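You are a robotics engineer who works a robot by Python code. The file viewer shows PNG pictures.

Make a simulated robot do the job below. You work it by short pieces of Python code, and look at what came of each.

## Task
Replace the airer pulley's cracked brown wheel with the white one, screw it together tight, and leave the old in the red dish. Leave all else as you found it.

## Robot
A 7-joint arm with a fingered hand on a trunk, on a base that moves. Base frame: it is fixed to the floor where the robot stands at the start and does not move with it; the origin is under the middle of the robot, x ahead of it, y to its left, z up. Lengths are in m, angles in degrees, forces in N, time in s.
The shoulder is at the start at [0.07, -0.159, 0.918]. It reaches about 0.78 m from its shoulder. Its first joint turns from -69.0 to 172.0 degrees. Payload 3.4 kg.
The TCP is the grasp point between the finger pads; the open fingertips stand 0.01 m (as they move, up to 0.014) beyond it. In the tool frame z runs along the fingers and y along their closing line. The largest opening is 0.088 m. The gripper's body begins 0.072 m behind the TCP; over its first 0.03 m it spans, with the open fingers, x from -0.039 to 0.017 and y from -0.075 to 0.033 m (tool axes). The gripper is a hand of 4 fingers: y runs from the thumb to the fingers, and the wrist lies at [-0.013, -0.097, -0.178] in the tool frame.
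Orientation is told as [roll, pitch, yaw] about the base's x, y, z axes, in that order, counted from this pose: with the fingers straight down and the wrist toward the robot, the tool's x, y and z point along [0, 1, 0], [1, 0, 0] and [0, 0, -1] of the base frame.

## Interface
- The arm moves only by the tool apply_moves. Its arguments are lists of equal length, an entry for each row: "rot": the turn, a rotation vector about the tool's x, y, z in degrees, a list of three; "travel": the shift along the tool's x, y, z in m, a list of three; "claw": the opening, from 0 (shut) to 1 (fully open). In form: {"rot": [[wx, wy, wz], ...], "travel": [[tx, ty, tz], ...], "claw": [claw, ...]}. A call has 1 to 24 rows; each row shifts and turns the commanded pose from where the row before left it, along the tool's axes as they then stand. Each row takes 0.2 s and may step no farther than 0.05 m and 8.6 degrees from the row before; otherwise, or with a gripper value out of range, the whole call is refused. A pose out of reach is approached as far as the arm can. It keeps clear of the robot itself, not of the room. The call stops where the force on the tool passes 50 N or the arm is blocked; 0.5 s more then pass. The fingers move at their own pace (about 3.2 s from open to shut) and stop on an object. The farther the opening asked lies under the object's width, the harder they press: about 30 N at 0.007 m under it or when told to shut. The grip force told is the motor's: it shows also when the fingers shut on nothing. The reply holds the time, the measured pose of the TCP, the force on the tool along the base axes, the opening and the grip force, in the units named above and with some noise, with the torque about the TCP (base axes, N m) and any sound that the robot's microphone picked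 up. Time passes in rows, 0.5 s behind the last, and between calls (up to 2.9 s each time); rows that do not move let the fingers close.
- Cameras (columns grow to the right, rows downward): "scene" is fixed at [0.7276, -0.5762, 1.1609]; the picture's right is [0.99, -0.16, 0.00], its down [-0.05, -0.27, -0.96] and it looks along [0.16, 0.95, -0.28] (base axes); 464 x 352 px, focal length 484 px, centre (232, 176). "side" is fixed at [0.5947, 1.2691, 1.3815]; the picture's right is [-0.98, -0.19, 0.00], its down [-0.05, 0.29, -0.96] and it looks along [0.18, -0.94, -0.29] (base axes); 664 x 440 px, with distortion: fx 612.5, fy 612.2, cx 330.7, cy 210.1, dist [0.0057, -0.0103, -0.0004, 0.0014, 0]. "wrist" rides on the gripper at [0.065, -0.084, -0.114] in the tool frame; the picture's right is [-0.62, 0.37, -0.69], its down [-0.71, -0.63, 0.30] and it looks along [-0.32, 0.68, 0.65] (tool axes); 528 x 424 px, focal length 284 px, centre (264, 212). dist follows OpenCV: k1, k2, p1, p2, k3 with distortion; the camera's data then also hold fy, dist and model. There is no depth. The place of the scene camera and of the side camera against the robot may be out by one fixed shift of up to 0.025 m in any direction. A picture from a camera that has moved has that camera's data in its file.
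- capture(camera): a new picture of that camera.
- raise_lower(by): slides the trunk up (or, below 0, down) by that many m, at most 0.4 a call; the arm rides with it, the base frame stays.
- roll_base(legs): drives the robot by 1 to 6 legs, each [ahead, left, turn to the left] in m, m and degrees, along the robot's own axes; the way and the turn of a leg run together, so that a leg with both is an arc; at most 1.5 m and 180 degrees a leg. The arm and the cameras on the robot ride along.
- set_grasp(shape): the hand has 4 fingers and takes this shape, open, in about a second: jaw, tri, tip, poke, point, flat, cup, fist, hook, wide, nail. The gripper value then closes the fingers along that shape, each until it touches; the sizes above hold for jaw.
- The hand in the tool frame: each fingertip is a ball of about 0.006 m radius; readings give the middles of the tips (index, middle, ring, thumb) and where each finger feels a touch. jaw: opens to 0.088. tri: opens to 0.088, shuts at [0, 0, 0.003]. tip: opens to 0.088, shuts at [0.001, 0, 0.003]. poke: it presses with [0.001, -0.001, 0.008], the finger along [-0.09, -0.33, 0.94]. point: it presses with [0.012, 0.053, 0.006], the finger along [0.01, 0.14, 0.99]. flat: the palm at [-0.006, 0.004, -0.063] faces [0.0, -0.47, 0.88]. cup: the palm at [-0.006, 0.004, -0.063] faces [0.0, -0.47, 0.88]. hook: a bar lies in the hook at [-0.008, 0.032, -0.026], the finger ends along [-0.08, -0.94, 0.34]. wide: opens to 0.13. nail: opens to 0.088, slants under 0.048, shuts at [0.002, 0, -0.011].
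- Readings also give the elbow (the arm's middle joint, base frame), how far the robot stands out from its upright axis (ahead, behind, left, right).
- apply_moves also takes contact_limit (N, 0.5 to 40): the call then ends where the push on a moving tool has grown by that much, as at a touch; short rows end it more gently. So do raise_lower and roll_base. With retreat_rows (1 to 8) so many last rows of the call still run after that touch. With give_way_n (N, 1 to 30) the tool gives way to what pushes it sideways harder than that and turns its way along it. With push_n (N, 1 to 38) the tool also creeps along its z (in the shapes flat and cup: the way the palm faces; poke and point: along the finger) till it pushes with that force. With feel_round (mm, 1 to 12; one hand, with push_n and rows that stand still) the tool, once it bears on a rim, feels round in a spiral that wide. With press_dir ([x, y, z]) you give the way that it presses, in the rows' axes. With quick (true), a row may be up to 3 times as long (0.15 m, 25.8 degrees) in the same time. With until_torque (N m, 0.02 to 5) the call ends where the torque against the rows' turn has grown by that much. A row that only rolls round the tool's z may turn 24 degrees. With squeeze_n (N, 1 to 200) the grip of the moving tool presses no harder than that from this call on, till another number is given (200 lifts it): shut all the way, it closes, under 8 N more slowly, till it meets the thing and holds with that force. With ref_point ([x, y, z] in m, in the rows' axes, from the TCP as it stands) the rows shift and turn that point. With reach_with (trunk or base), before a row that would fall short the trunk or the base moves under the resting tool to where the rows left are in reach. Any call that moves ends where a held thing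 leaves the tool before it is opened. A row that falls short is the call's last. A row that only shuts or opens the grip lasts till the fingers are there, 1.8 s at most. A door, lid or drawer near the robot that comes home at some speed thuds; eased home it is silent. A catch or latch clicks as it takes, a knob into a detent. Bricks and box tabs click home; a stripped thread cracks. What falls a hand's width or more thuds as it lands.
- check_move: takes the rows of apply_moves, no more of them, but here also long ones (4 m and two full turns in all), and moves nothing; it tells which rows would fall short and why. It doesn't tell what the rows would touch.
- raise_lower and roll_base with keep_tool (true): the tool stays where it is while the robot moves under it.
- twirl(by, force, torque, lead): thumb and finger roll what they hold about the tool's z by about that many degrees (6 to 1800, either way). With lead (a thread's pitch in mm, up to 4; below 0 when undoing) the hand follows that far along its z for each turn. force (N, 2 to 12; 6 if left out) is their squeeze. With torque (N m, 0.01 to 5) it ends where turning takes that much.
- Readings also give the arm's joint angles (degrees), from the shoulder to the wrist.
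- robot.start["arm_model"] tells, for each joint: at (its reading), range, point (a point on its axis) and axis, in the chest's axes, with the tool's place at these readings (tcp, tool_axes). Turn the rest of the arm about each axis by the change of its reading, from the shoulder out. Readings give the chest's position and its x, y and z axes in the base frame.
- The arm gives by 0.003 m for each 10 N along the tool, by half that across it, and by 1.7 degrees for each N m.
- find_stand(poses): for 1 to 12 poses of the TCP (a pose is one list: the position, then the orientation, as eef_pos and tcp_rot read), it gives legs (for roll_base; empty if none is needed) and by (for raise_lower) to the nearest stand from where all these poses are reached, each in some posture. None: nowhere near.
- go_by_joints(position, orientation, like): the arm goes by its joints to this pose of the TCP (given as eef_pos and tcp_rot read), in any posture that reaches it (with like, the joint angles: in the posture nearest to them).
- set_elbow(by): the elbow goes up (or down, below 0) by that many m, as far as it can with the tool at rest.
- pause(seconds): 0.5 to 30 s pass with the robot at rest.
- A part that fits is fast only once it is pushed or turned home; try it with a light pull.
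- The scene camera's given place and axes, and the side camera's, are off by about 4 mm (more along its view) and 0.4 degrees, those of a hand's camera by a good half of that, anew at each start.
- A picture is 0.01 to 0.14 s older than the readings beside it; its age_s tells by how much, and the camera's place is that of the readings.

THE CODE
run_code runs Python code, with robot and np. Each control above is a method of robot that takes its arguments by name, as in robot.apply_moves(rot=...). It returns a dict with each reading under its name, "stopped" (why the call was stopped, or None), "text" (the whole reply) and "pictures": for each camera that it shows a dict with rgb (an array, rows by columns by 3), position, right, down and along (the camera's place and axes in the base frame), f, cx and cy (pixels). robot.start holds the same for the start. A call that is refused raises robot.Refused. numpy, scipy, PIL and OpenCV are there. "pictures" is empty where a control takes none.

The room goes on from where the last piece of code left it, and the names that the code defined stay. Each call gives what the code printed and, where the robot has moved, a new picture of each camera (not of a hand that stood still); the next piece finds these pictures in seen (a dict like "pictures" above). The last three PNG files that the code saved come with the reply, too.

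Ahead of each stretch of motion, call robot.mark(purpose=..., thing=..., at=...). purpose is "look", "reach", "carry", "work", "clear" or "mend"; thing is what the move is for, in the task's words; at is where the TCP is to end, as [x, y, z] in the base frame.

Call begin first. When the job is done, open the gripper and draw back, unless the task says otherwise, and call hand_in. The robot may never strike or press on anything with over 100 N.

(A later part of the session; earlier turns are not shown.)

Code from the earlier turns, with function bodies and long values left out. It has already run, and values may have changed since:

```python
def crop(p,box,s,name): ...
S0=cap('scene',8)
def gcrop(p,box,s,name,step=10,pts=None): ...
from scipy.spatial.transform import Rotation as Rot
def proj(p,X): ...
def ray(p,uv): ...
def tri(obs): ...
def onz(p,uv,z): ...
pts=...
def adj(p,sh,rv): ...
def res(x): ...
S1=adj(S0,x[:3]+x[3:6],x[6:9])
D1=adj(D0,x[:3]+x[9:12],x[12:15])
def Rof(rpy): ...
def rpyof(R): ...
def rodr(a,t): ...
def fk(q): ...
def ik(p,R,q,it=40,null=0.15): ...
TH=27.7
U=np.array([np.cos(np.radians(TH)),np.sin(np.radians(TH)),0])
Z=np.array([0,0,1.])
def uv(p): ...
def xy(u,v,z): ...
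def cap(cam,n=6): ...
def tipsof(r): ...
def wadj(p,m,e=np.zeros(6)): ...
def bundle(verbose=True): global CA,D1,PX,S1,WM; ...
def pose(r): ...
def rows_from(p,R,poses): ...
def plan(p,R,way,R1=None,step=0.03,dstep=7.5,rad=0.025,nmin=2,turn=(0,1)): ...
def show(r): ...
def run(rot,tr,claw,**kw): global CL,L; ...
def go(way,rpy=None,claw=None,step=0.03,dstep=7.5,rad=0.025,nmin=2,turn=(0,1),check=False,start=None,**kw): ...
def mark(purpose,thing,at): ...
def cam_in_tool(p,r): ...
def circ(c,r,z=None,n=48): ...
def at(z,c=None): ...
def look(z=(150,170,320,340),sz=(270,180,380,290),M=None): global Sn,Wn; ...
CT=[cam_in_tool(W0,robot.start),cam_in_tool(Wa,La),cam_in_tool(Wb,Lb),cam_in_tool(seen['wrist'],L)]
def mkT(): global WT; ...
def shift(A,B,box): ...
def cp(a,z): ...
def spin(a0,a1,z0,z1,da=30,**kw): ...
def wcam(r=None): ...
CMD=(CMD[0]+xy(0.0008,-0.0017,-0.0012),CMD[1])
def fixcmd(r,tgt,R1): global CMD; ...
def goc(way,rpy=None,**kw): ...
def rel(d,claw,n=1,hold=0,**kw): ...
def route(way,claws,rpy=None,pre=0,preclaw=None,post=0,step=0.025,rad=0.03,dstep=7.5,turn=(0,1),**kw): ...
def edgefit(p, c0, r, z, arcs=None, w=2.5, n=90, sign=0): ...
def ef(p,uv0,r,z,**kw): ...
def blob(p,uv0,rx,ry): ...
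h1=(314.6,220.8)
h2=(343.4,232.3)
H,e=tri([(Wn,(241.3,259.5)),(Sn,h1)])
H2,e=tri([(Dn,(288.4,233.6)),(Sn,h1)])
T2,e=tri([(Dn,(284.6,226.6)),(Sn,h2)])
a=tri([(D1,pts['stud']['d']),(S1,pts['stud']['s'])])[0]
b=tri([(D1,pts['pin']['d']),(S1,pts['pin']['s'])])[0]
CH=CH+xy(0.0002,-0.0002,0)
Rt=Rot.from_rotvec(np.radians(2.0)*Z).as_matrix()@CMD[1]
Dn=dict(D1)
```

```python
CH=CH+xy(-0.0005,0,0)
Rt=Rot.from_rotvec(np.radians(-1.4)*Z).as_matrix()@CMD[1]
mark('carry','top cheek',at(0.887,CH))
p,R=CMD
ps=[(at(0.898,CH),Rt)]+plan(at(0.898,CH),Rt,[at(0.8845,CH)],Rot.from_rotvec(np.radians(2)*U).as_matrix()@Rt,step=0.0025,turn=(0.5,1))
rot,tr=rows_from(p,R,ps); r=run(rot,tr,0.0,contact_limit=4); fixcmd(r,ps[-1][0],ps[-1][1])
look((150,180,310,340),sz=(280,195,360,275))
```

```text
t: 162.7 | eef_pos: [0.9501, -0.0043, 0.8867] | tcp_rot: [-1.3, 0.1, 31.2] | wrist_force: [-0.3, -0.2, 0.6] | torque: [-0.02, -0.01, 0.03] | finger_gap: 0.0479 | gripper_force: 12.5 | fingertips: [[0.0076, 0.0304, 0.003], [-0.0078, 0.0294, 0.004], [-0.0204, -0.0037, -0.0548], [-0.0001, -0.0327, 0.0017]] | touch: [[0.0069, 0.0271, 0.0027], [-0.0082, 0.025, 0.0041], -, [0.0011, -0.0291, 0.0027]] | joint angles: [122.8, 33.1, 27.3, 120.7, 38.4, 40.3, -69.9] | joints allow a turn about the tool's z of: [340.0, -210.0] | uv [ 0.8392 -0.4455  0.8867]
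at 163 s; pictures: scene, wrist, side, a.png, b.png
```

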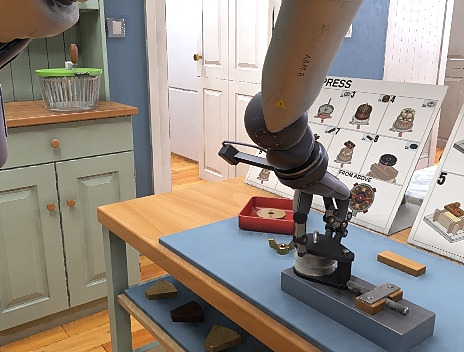

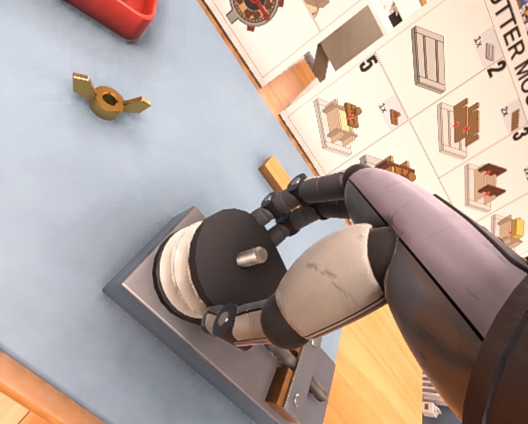

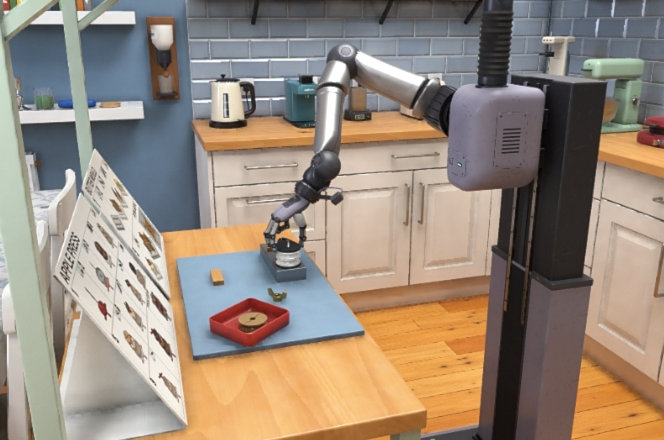

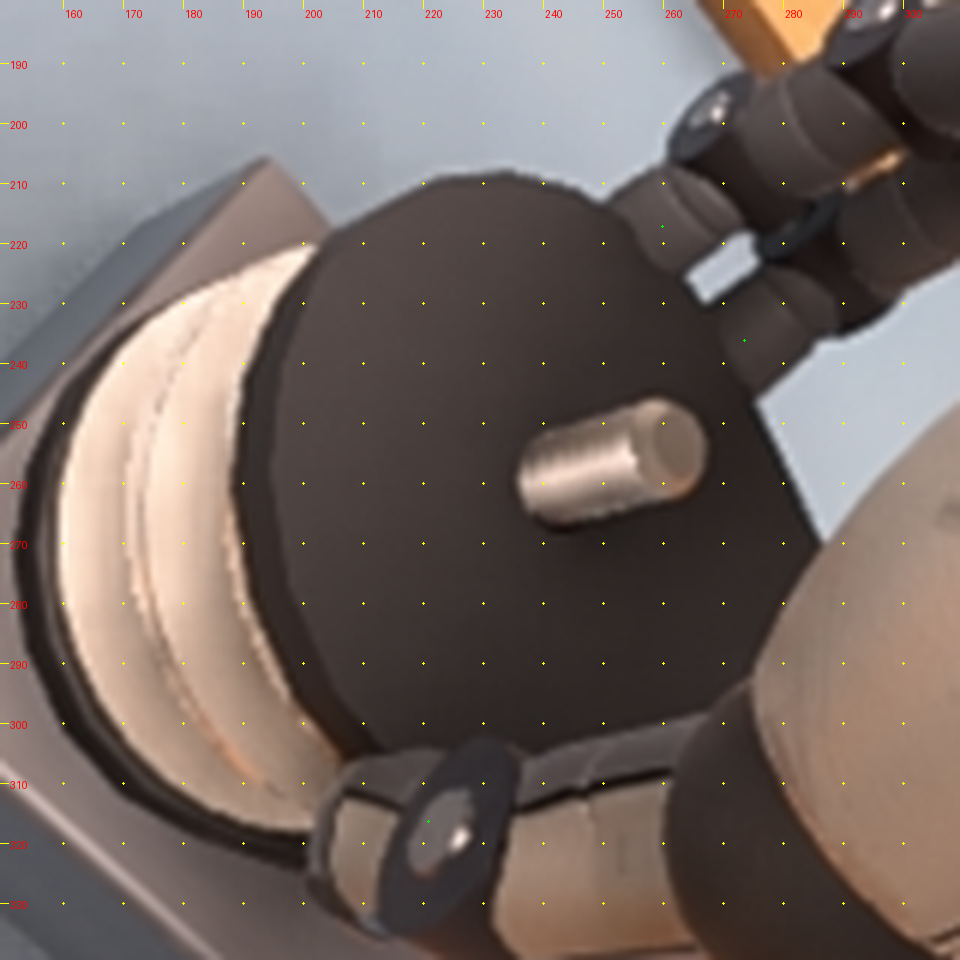

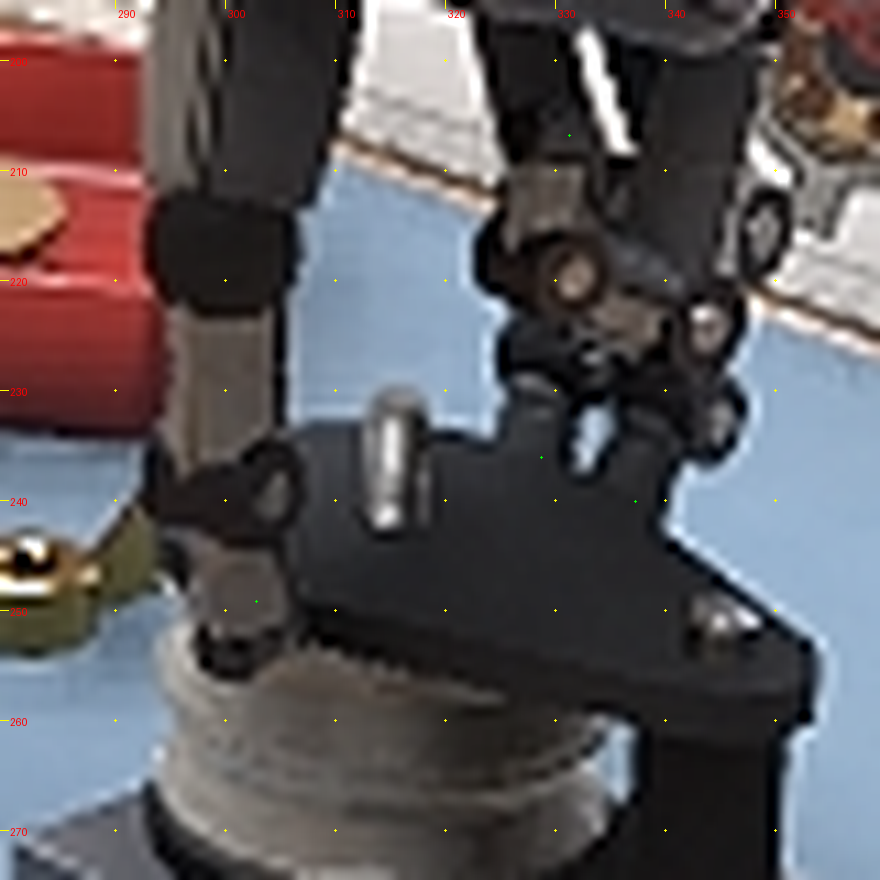

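```python
mark('clear','top cheek',at(0.925,CH))
rel([0,0,0.0012],0.8,hold=2)
NU=xy(0.8875,-0.3222,0); YN=TH+48
mark('reach','wing nut',at(0.85,NU))
route([at(0.93,CH),at(0.915,NU)],0.9,rpy=[0,0,YN],step=0.025,rad=0.03,dstep=8.3,turn=(0.2,1))
L=robot.set_grasp(shape='tip'); show(L)
route([at(0.85,NU)],0.4,step=0.012,post=1)
look((170,200,290,320),sz=(250,190,330,270),M=circ(NU,0.0098,0.8222,24))
```

```text
t: 163.8 | eef_pos: [0.9486, -0.0048, 0.8872] | tcp_rot: [-1.3, 0.2, 31.2] | wrist_force: [0.8, -0.5, 0.2] | mean force: [0.32, 0.16, 0.25] | torque: [0.01, 0.05, -0.05] | finger_gap: 0.071 | gripper_force: 0.1 | fingertips: [[0.0071, 0.0408, 0.0029], [-0.0083, 0.0407, 0.004], [-0.021, -0.0065, -0.0493], [-0.0003, -0.0426, 0.003]] | joint angles: [122.9, 33.1, 27.2, 120.9, 38.4, 40.4, -69.9] | joints allow a turn about the tool's z of: [340.0, -210.0] | uv [ 0.8377 -0.4452  0.8872]
t: 166.2 | eef_pos: [0.9326, 0.1281, 0.9173] | tcp_rot: [-0.2, 0.3, 75.7] | wrist_force: [-0.8, -0.8, 0.4] | torque: [0.01, -0.02, 0.02] | finger_gap: 0.078 | gripper_force: 0.0 | fingertips: [[0.0081, 0.0448, 0.0026], [-0.0075, 0.0456, 0.0026], [-0.0203, -0.0057, -0.0471], [-0.0002, -0.0464, 0.0015]] | joint angles: [126.0, 6.9, 22.0, 98.6, 49.7, -5.0, -94.9] | joints allow a turn about the tool's z of: [180.0, -110.0] | uv [ 0.8853 -0.3201  0.9173]
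   err uv [-0.0022  0.0021  0.0023]
t: 167.1 | eef_pos: [0.9325, 0.1286, 0.9178] | tcp_rot: [-0.2, 0.2, 75.7] | wrist_force: [-0.1, -0.2, 0.6] | torque: [-0.01, -0.01, 0.01] | finger_gap: 0.0792 | gripper_force: 0.0 | fingertips: [[-0.0009, 0.046, 0.0034], [-0.0078, -0.0027, -0.0386], [-0.0203, -0.0057, -0.0471], [0.0003, -0.0503, 0.0009]] | joint angles: [126.0, 6.9, 22.1, 98.6, 49.7, -5.0, -94.8] | uv [ 0.8854 -0.3196  0.9178]
t: 169.3 | eef_pos: [0.9347, 0.1262, 0.8508] | tcp_rot: [-0.2, 0.2, 75.7] | wrist_force: [-0.8, 0.1, -1.3] | torque: [0.0, 0.02, -0.02] | finger_gap: 0.0359 | gripper_force: 0.0 | fingertips: [[-0.0002, 0.0224, 0.0033], [-0.0071, -0.0028, -0.039], [-0.0203, -0.0057, -0.0471], [-0.0006, -0.0245, 0.0025]] | joint angles: [111.9, 12.6, 28.4, 93.3, 43.5, 2.0, -99.3] | joints allow a turn about the tool's z of: [170.0, -90.0] | uv [ 0.8862 -0.3228  0.8508]
   err uv [-0.0013 -0.0006  0.0008]
at 169 s; pictures: scene, wrist, side, a.png, b.png
```

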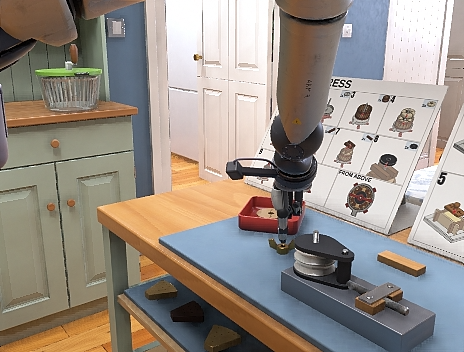

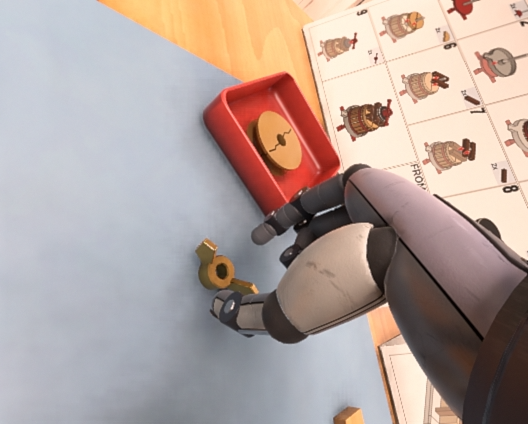

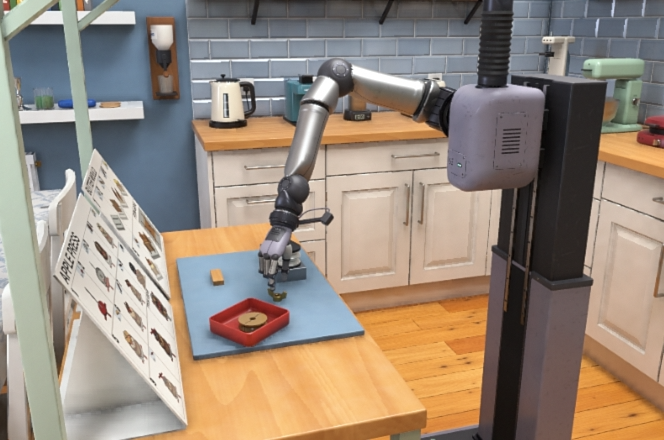

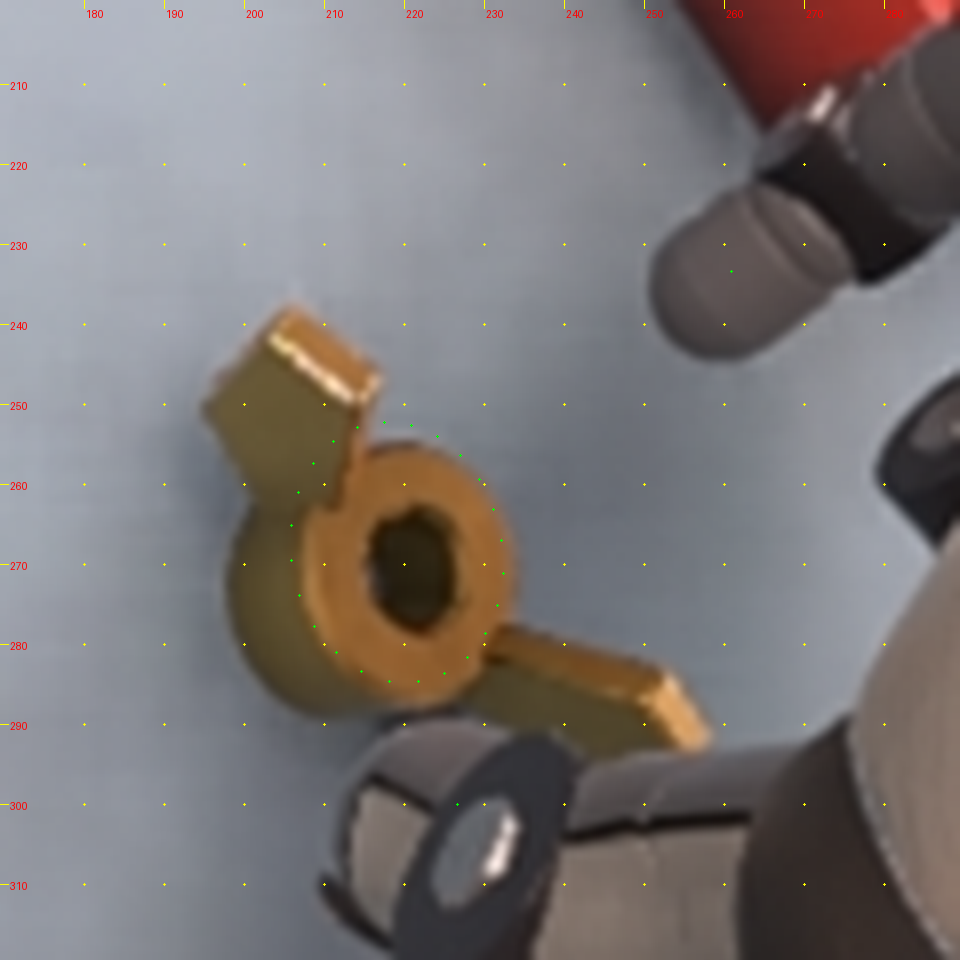

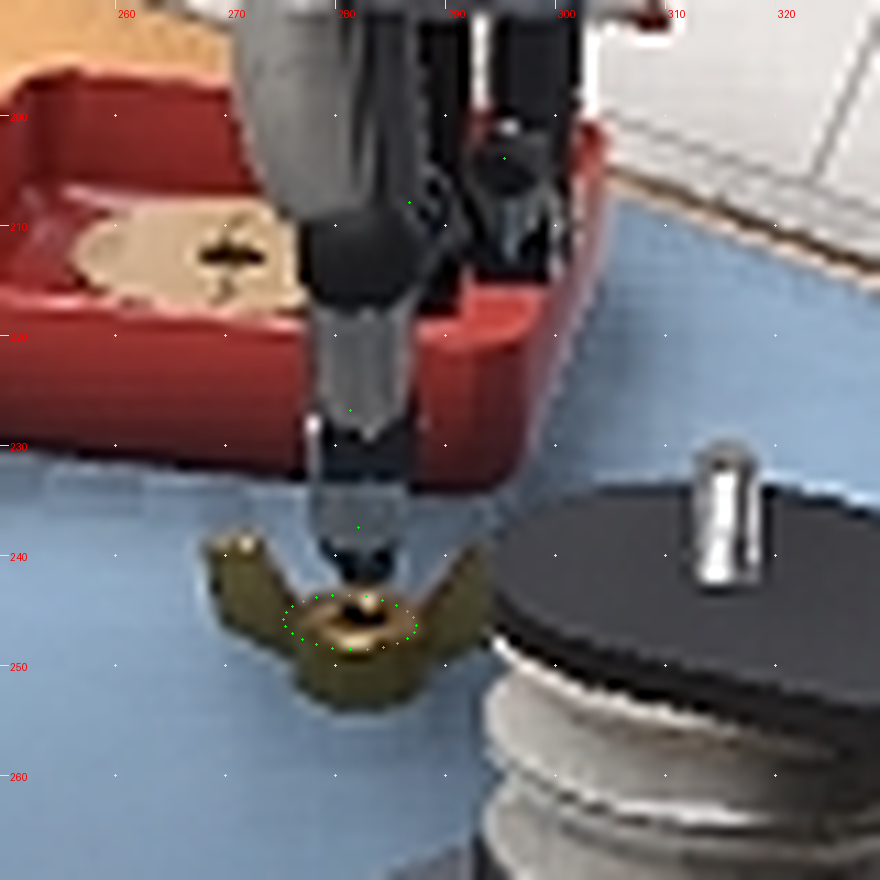

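```python
S_stud=Sn
CT.append(cam_in_tool(cap('wrist',1),L)); mkT()
print(onz(WT,(220.8,271),0.0285), uv(tri([(Wn,(220.8,271)),(Sn,(282.4,245.6))])[0]))
NU=xy(0.8878,-0.323,0)
mark('reach','wing nut',at(0.8215,NU))
goc([at(0.8205,NU)],claw=0.34,step=0.0045,contact_limit=2)
look((190,200,300,310),sz=(250,200,330,280),M=circ(NU,0.0098,0.8222,24))
```

```text
[-0.0007  0.0016  0.0285] [ 0.8876 -0.3241  0.8235]
t: 172.0 | eef_pos: [0.934, 0.126, 0.8233] | tcp_rot: [0.0, 0.2, 75.5] | wrist_force: [-0.3, -0.1, -0.1] | torque: [-0.03, -0.01, 0.0] | finger_gap: 0.03 | gripper_force: 0.0 | fingertips: [[0.0006, 0.0211, 0.0035], [-0.0071, -0.0028, -0.039], [-0.0203, -0.0057, -0.0471], [0.0001, -0.0212, 0.0035]] | joint angles: [105.7, 14.2, 31.0, 90.2, 40.3, 3.9, -100.3] | joints allow a turn about the tool's z of: [160.0, -90.0] | stopped in row 9: the force on the tool changed by as much as was asked; the commanded pose now lies on the row's line, as far along as the tool got | uv [ 0.8855 -0.3226  0.8233]
   err uv [-0.0023  0.0004  0.    ]
at 172 s; pictures: scene, wrist, side, a.png, b.png
```

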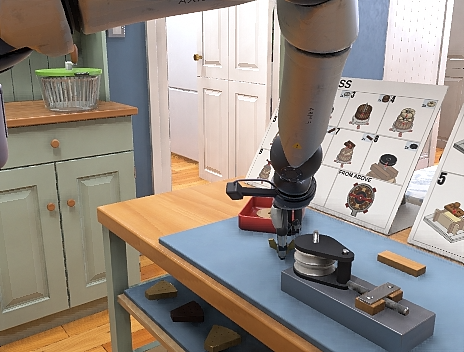

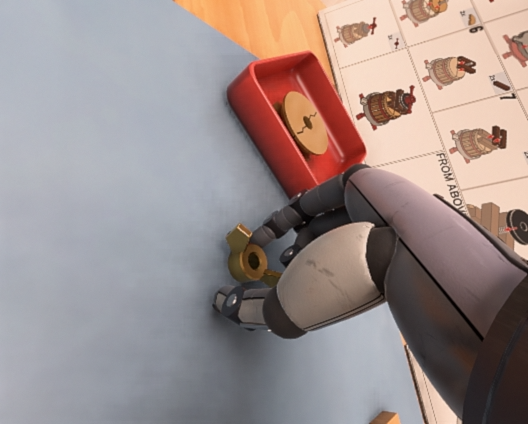

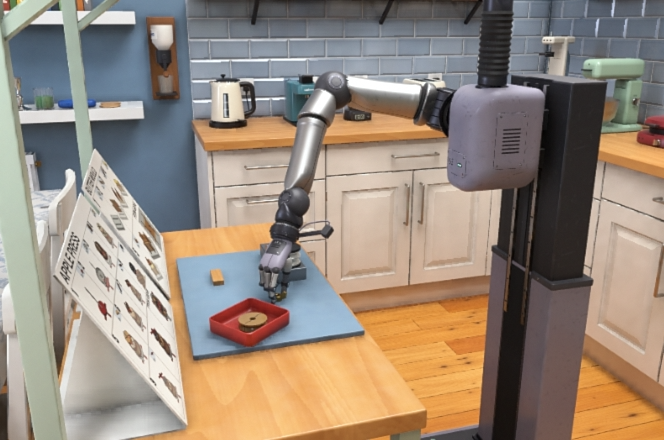

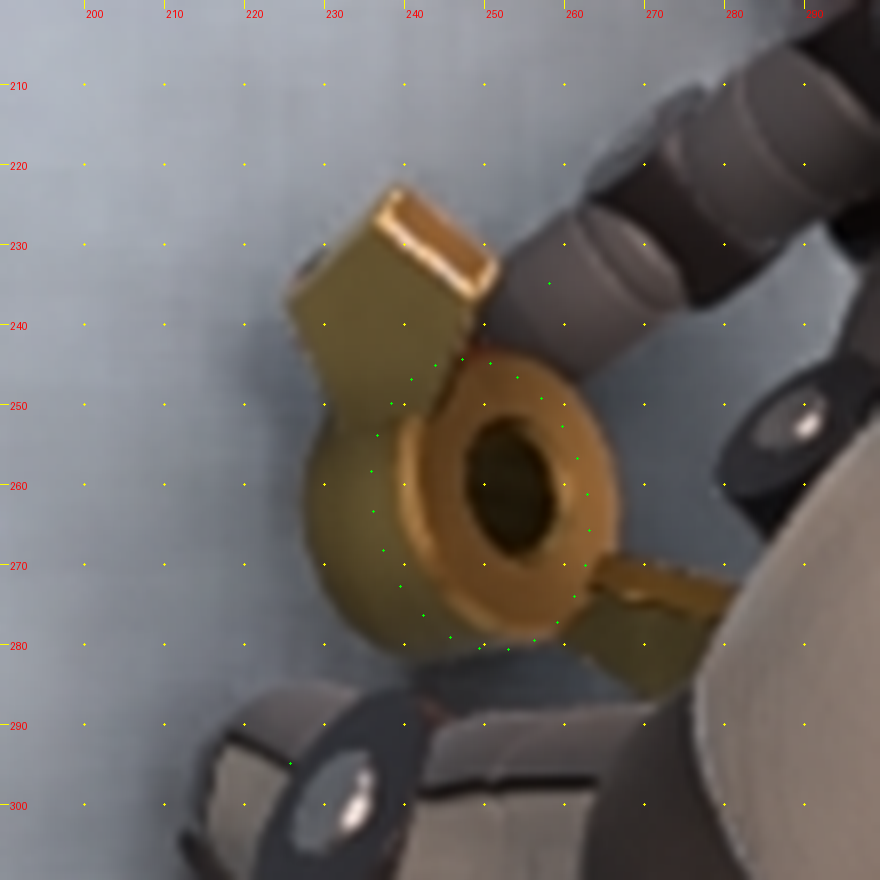

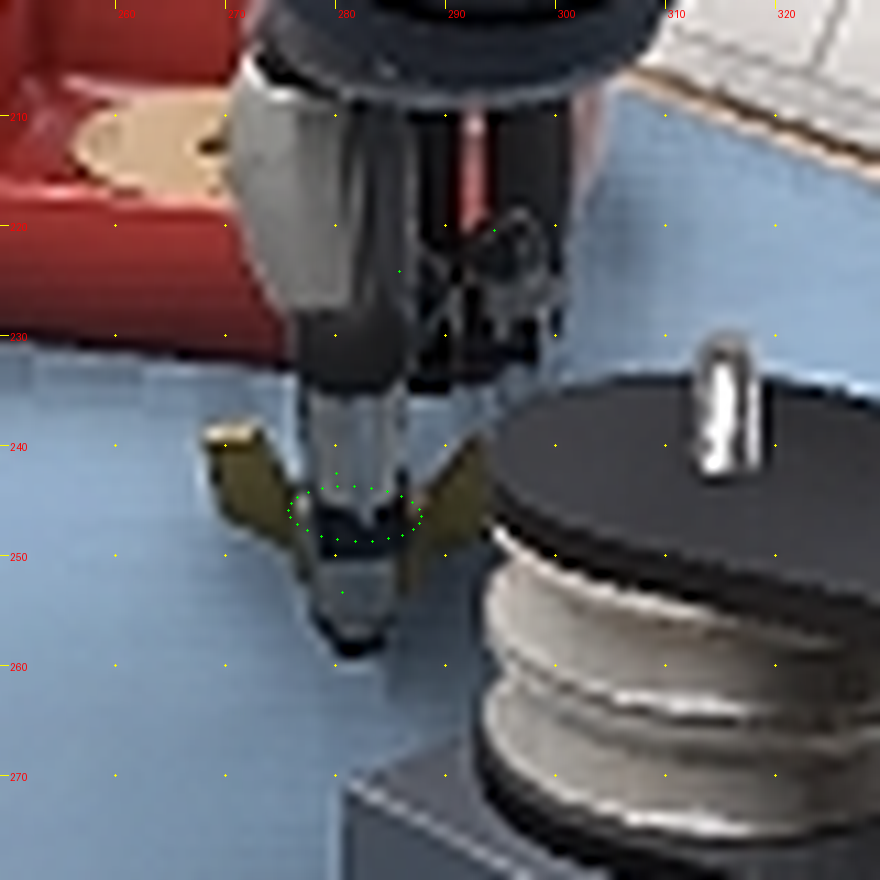

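```python
print(onz(WT,(253.3,260.8),-0.0005))
rel(xy(0.0003,0,-0.0006),0.0,hold=6,squeeze_n=7)
W_p0=cap('wrist',5); gcrop(W_p0,(190,200,300,310),8,'c.png')
if L['finger_gap']>0.011:
    mark('carry','wing nut',at(0.828,NU))
    rel([0,0,0.005],0.0,n=2,hold=2)
look((190,200,300,310),sz=(250,200,330,280))
```

```text
[-0.0005  0.0022 -0.0005]
t: 174.6 | eef_pos: [0.9347, 0.1254, 0.8219] | tcp_rot: [-0.1, 0.2, 75.8] | wrist_force: [-0.1, 0.2, 0.7] | mean force: [0.04, -0.05, -0.01] | torque: [-0.01, -0.04, 0.02] | finger_gap: 0.0162 | gripper_force: 6.0 | fingertips: [[-0.0003, 0.0137, 0.0029], [-0.0069, -0.0016, -0.0491], [-0.0203, -0.0053, -0.0534], [-0.0001, -0.013, 0.0018]] | touch: [[-0.0015, 0.0097, 0.0031], -, -, [-0.0024, -0.0098, 0.0021]] | joint angles: [105.7, 14.2, 31.1, 90.4, 40.2, 4.1, -100.3] | joints allow a turn about the tool's z of: [160.0, -90.0] | uv [ 0.8859 -0.3235  0.8219]
t: 175.5 | eef_pos: [0.9352, 0.1245, 0.8264] | tcp_rot: [-0.1, 0.2, 75.8] | wrist_force: [0.4, 0.1, -0.6] | mean force: [-0.13, 0.42, -0.39] | torque: [-0.07, -0.01, -0.01] | finger_gap: 0.0162 | gripper_force: 6.0 | fingertips: [[-0.0003, 0.0137, 0.0029], [-0.0069, -0.0016, -0.0491], [-0.0228, -0.0043, -0.0545], [-0.0001, -0.013, 0.0018]] | touch: [[-0.0005, 0.0095, 0.0036], -, -, [-0.0017, -0.0085, 0.0022]] | joint angles: [106.7, 14.0, 30.6, 90.8, 40.5, 3.7, -100.0] | joints allow a turn about the tool's z of: [160.0, -90.0] | uv [ 0.8859 -0.3245  0.8264]
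at 176 s; pictures: scene, wrist, side, c.png, a.png, b.png
```

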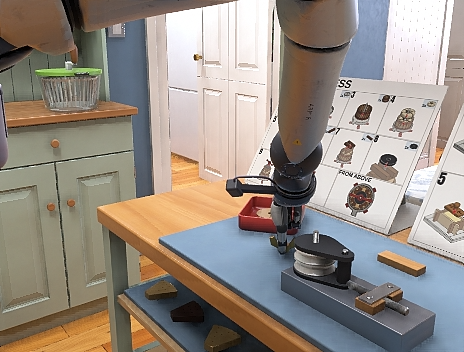

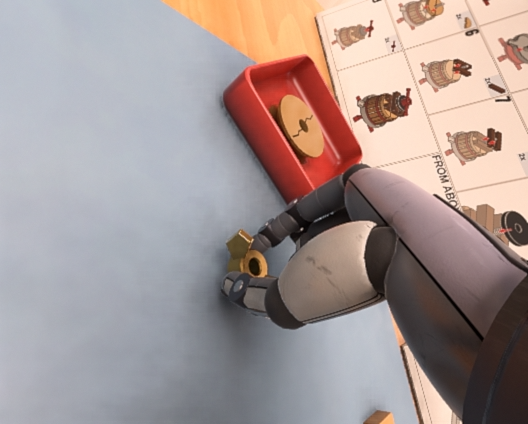

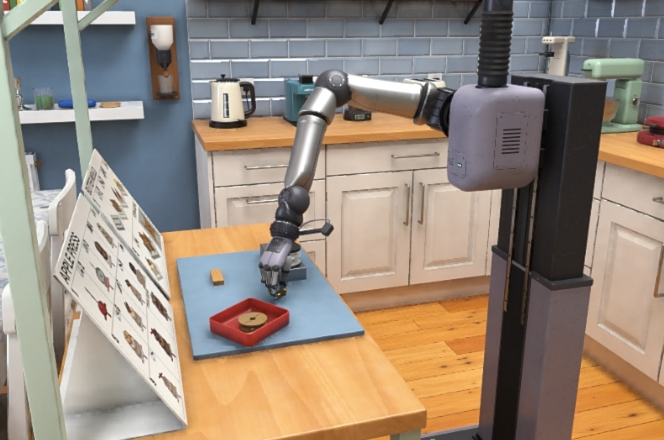

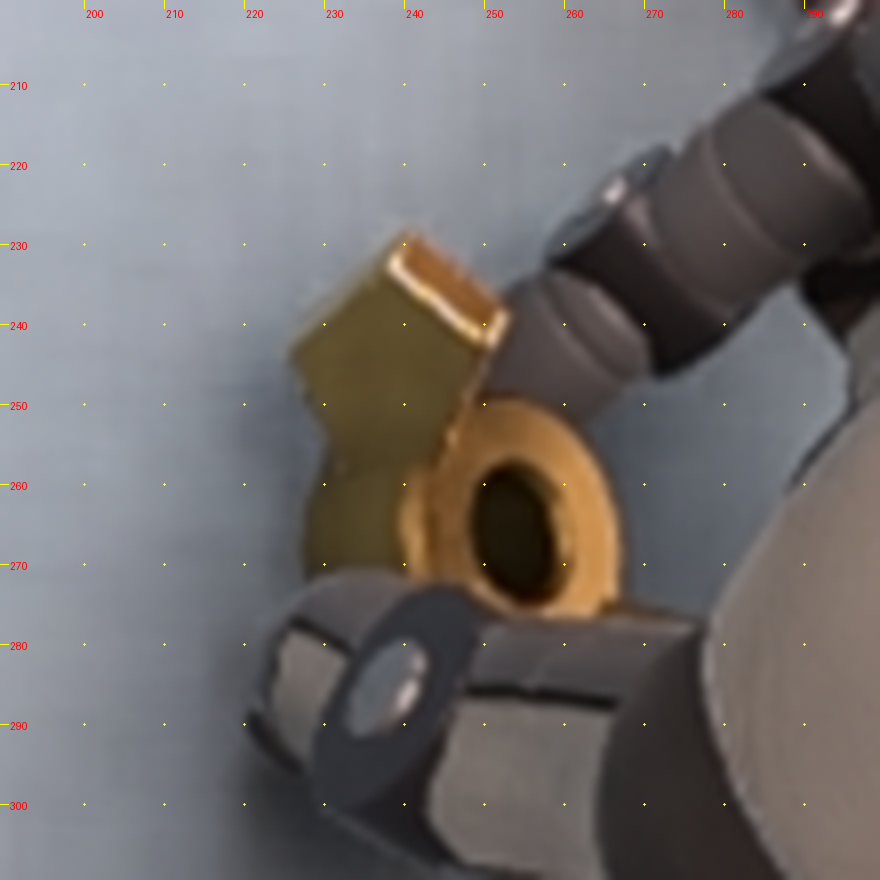

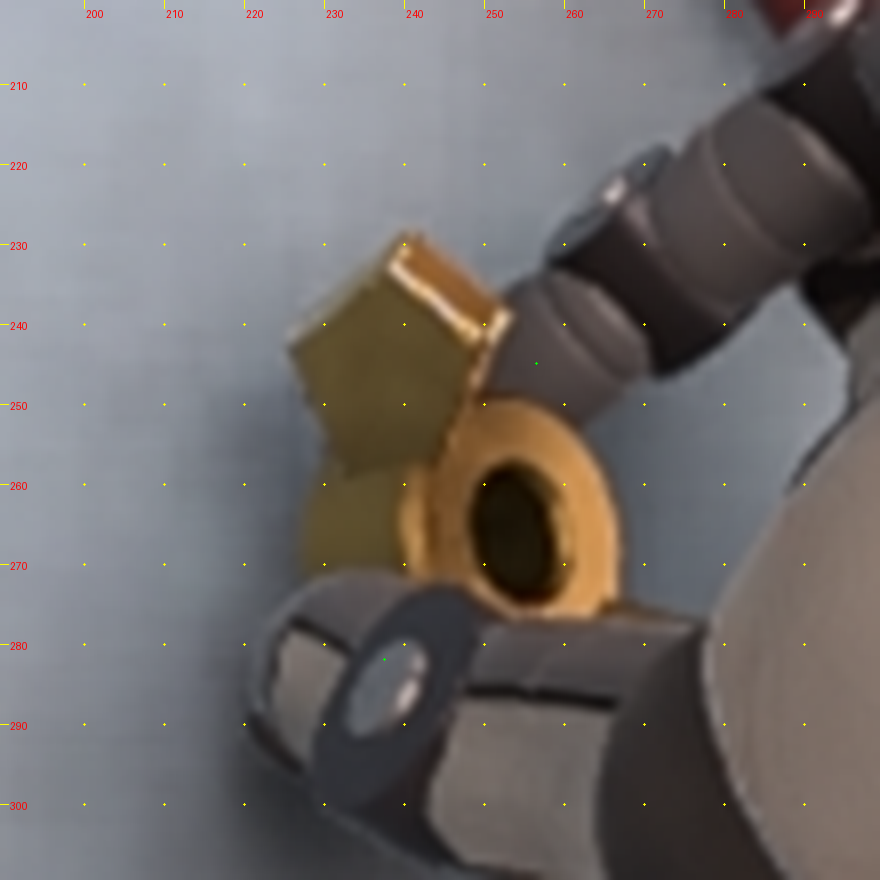

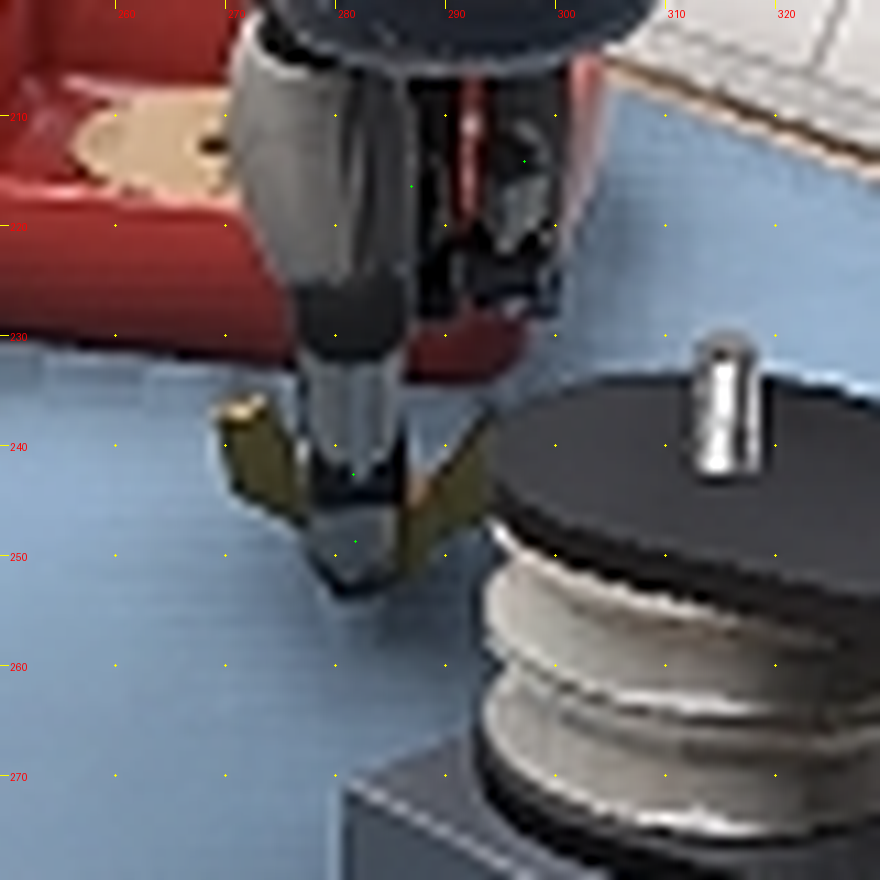

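```python
hubT=onz(WT,(254,266),-0.0015); print(hubT)
NS=xy(0.839,-0.4376,0)
mark('carry','wing nut',at(0.9135,NS))
route([at(0.925,NU),at(0.935,NS),at(0.9135,NS)],0.0,rpy=[0,0,TH],step=0.018,rad=0.03,turn=(0.12,0.85),post=1)
look((190,200,300,310),sz=(280,185,360,265))
```

```text
[-0.0018 -0.0006 -0.0015]
t: 179.4 | eef_pos: [0.9448, 0.0015, 0.9137] | tcp_rot: [-0.1, 0.1, 27.8] | wrist_force: [0.3, -0.1, -0.2] | torque: [0.01, 0.01, -0.02] | finger_gap: 0.0162 | gripper_force: 6.2 | fingertips: [[-0.0003, 0.0137, 0.0029], [-0.0069, -0.0016, -0.0491], [-0.0228, -0.0043, -0.0545], [-0.0001, -0.013, 0.0018]] | touch: [[-0.0004, 0.0103, 0.0023], -, -, [-0.0018, -0.0089, 0.001]] | joint angles: [129.1, 30.4, 26.3, 122.9, 45.0, 39.7, -67.7] | joints allow a turn about the tool's z of: [340.0, -220.0] | uv [ 0.8372 -0.4379  0.9137]
   err uv [-0.0018 -0.0003  0.0002]
at 179 s; pictures: scene, wrist, side, a.png, b.png
```

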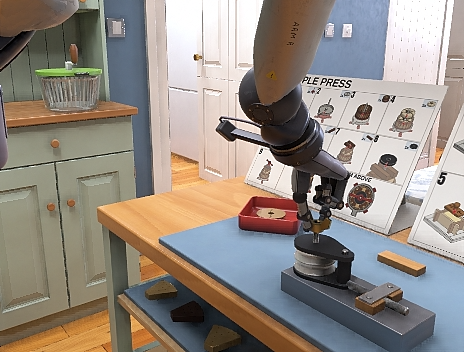

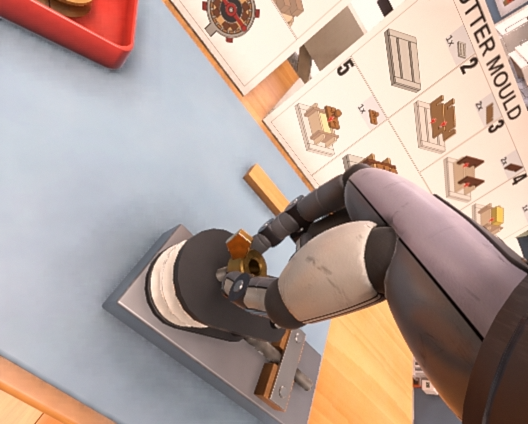

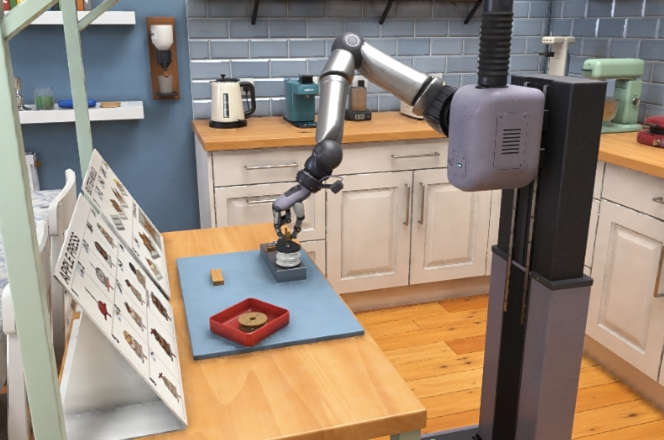

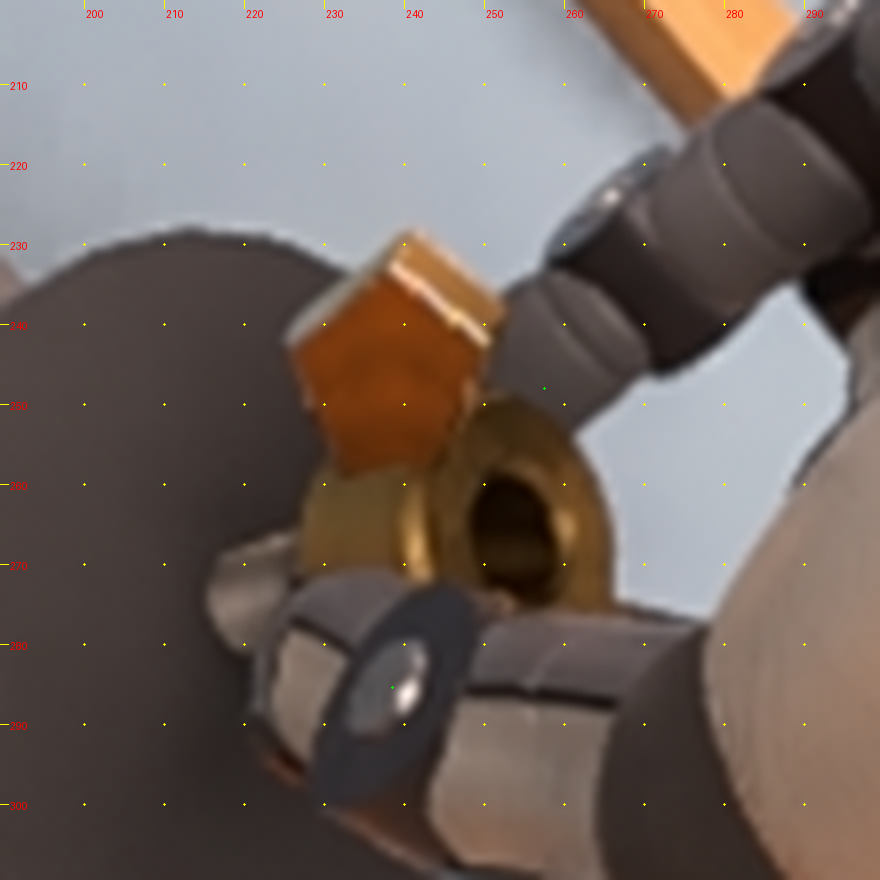

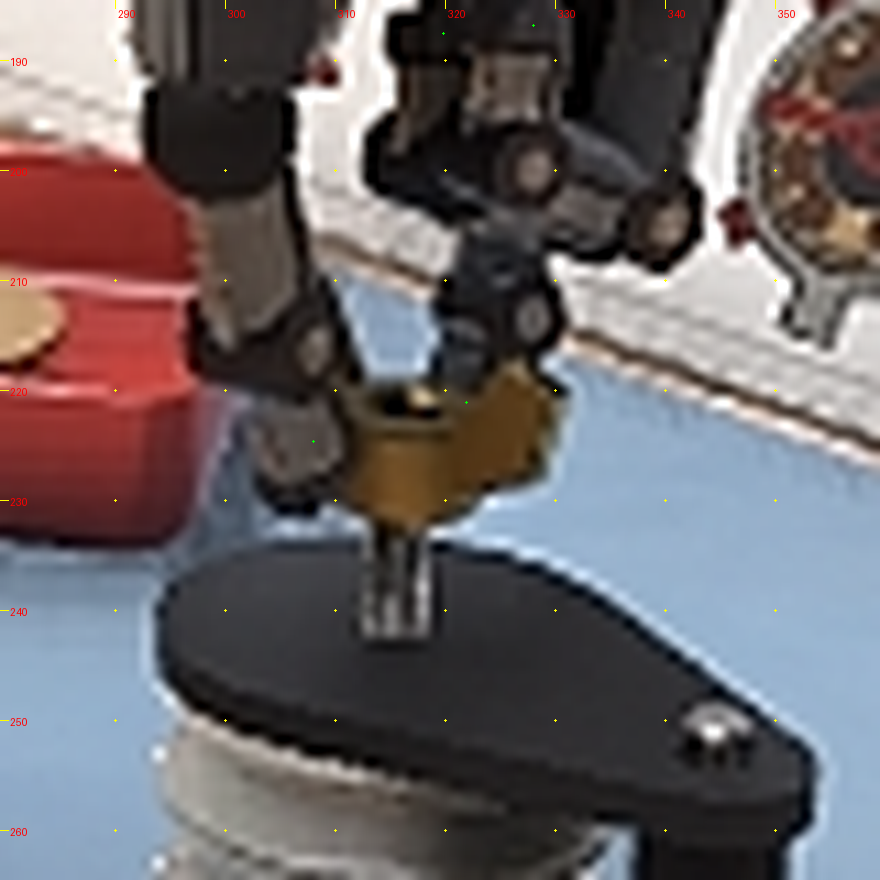

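```python
hw=ef(Wn,(253.6,266.5),0.0098,0.9145,arcs=[(-25%360,100)],w=1.5)
H,e=tri([(Wn,(253.8,266.4)),(Sn,(316.4,221.3))]); print(uv(H),e)
bw=ef(Wn,(222,274),0.0042,0.8865,arcs=[(100,260)],w=2)
cw=ef(Wn,(222,274),0.029,0.8865,arcs=[(75,135)],w=3)
Bx,e=tri([(Wn,bw),(Sn,(315.3,241))]); print(uv(Bx),e,uv(Bx-H))
M=np.vstack([circ(H,0.0098,n=24),circ(H,0.0098,H[2]-0.0102,n=24),circ(Bx,0.004,n=16),circ(Bx,0.029)])
gcrop(Wn,(170,210,290,330),8,'a.png',pts=proj(Wn,M)); gcrop(Sn,(295,205,340,250),20,'b.png',pts=proj(Sn,M))
```

```text
fit (array([253.4548, 266.9286]), np.float64(0.009728057963448954), np.float64(0.5479155711634212))
[ 0.838  -0.4398  0.9139] [array([ 0.3, -0.1]), array([-0.1,  0.1])]
   fit (array([221.4629, 274.4339]), np.float64(0.004120667998222568), np.float64(0.4234503154572823))
   fit (array([221.1465, 275.5311]), np.float64(0.029021616820280982), np.float64(0.7511810803852372))
[ 0.8381 -0.4395  0.8853] [array([ 0.4, -0.2]), array([-0.2,  0.1])] [ 0.0001  0.0002 -0.0286]
at 179 s; pictures: a.png, b.png
```

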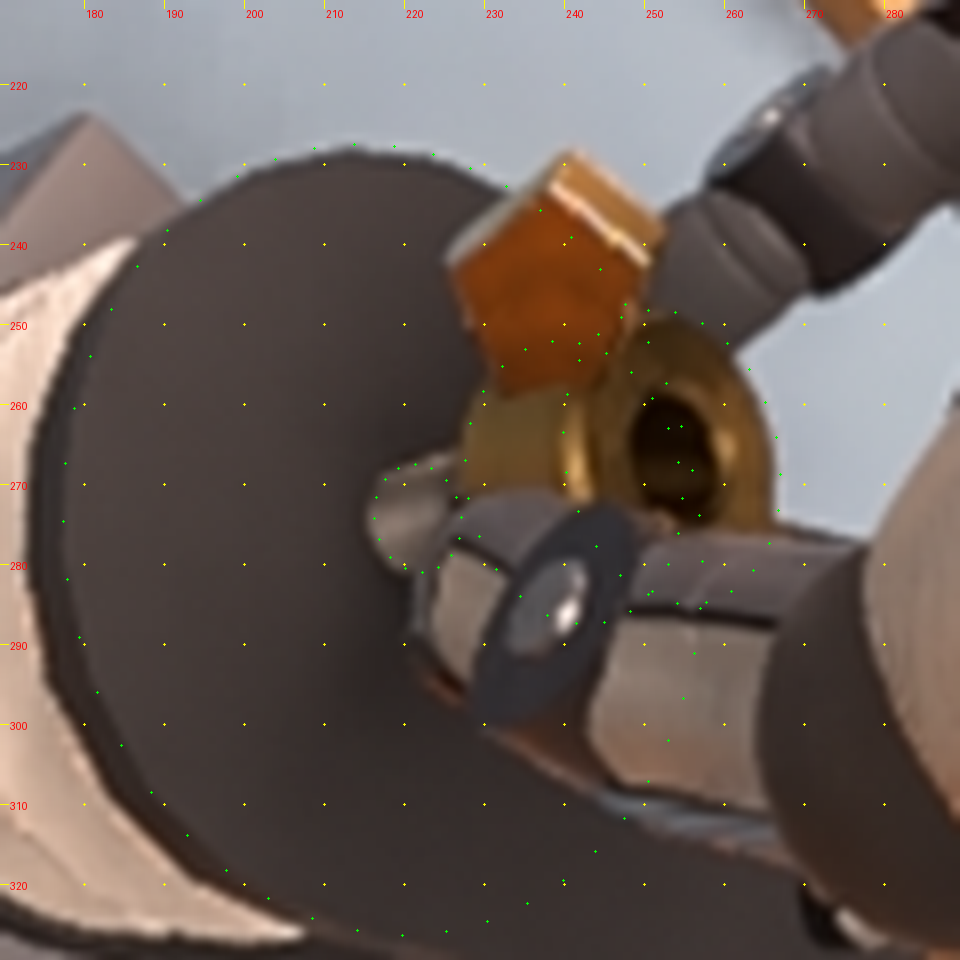

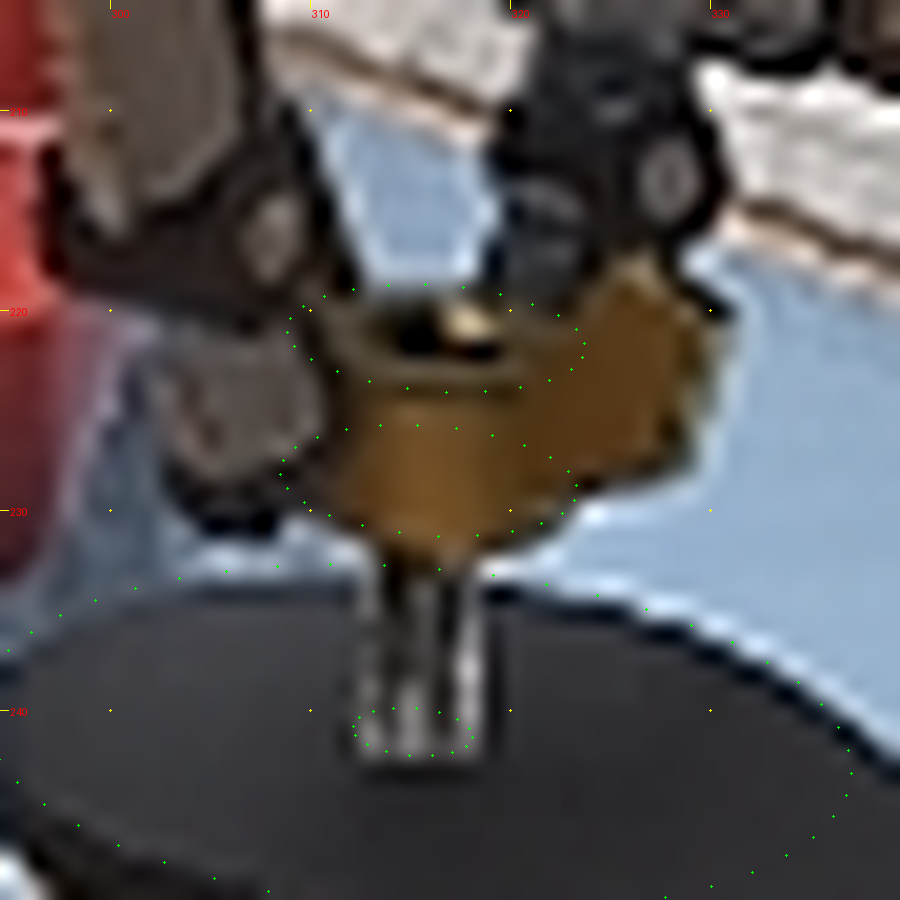

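```python
NS=NS+xy(-0.0003,0,0)
mark('carry','wing nut',at(0.903,NS))
goc([at(0.9005,NS)],step=0.0025,contact_limit=2)
look((190,200,300,310),sz=(280,190,360,270),M=circ(xy(0.838,-0.4397,0.9035),0.0098,n=24))
```

```text
t: 181.3 | eef_pos: [0.9439, 0.001, 0.9027] | tcp_rot: [-0.1, 0.2, 27.8] | wrist_force: [0.9, 1.8, -1.3] | torque: [0.0, 0.0, 0.03] | finger_gap: 0.0167 | gripper_force: 6.4 | fingertips: [[-0.0004, 0.0147, 0.0033], [-0.0069, -0.0016, -0.0491], [-0.0219, -0.0028, -0.0555], [-0.0001, -0.013, 0.0018]] | touch: [[-0.0012, 0.0093, 0.0035], -, -, [-0.0024, -0.0081, 0.002]] | joint angles: [127.1, 30.5, 26.4, 122.5, 42.8, 40.3, -66.3] | joints allow a turn about the tool's z of: [340.0, -220.0] | stopped in row 7: the force on the tool changed by as much as was asked; the commanded pose now lies on the row's line, as far along as the tool got | uv [ 0.8362 -0.4379  0.9027]
   err uv [-0.0025 -0.0003  0.    ]
at 181 s; pictures: scene, wrist, side, a.png, b.png
```

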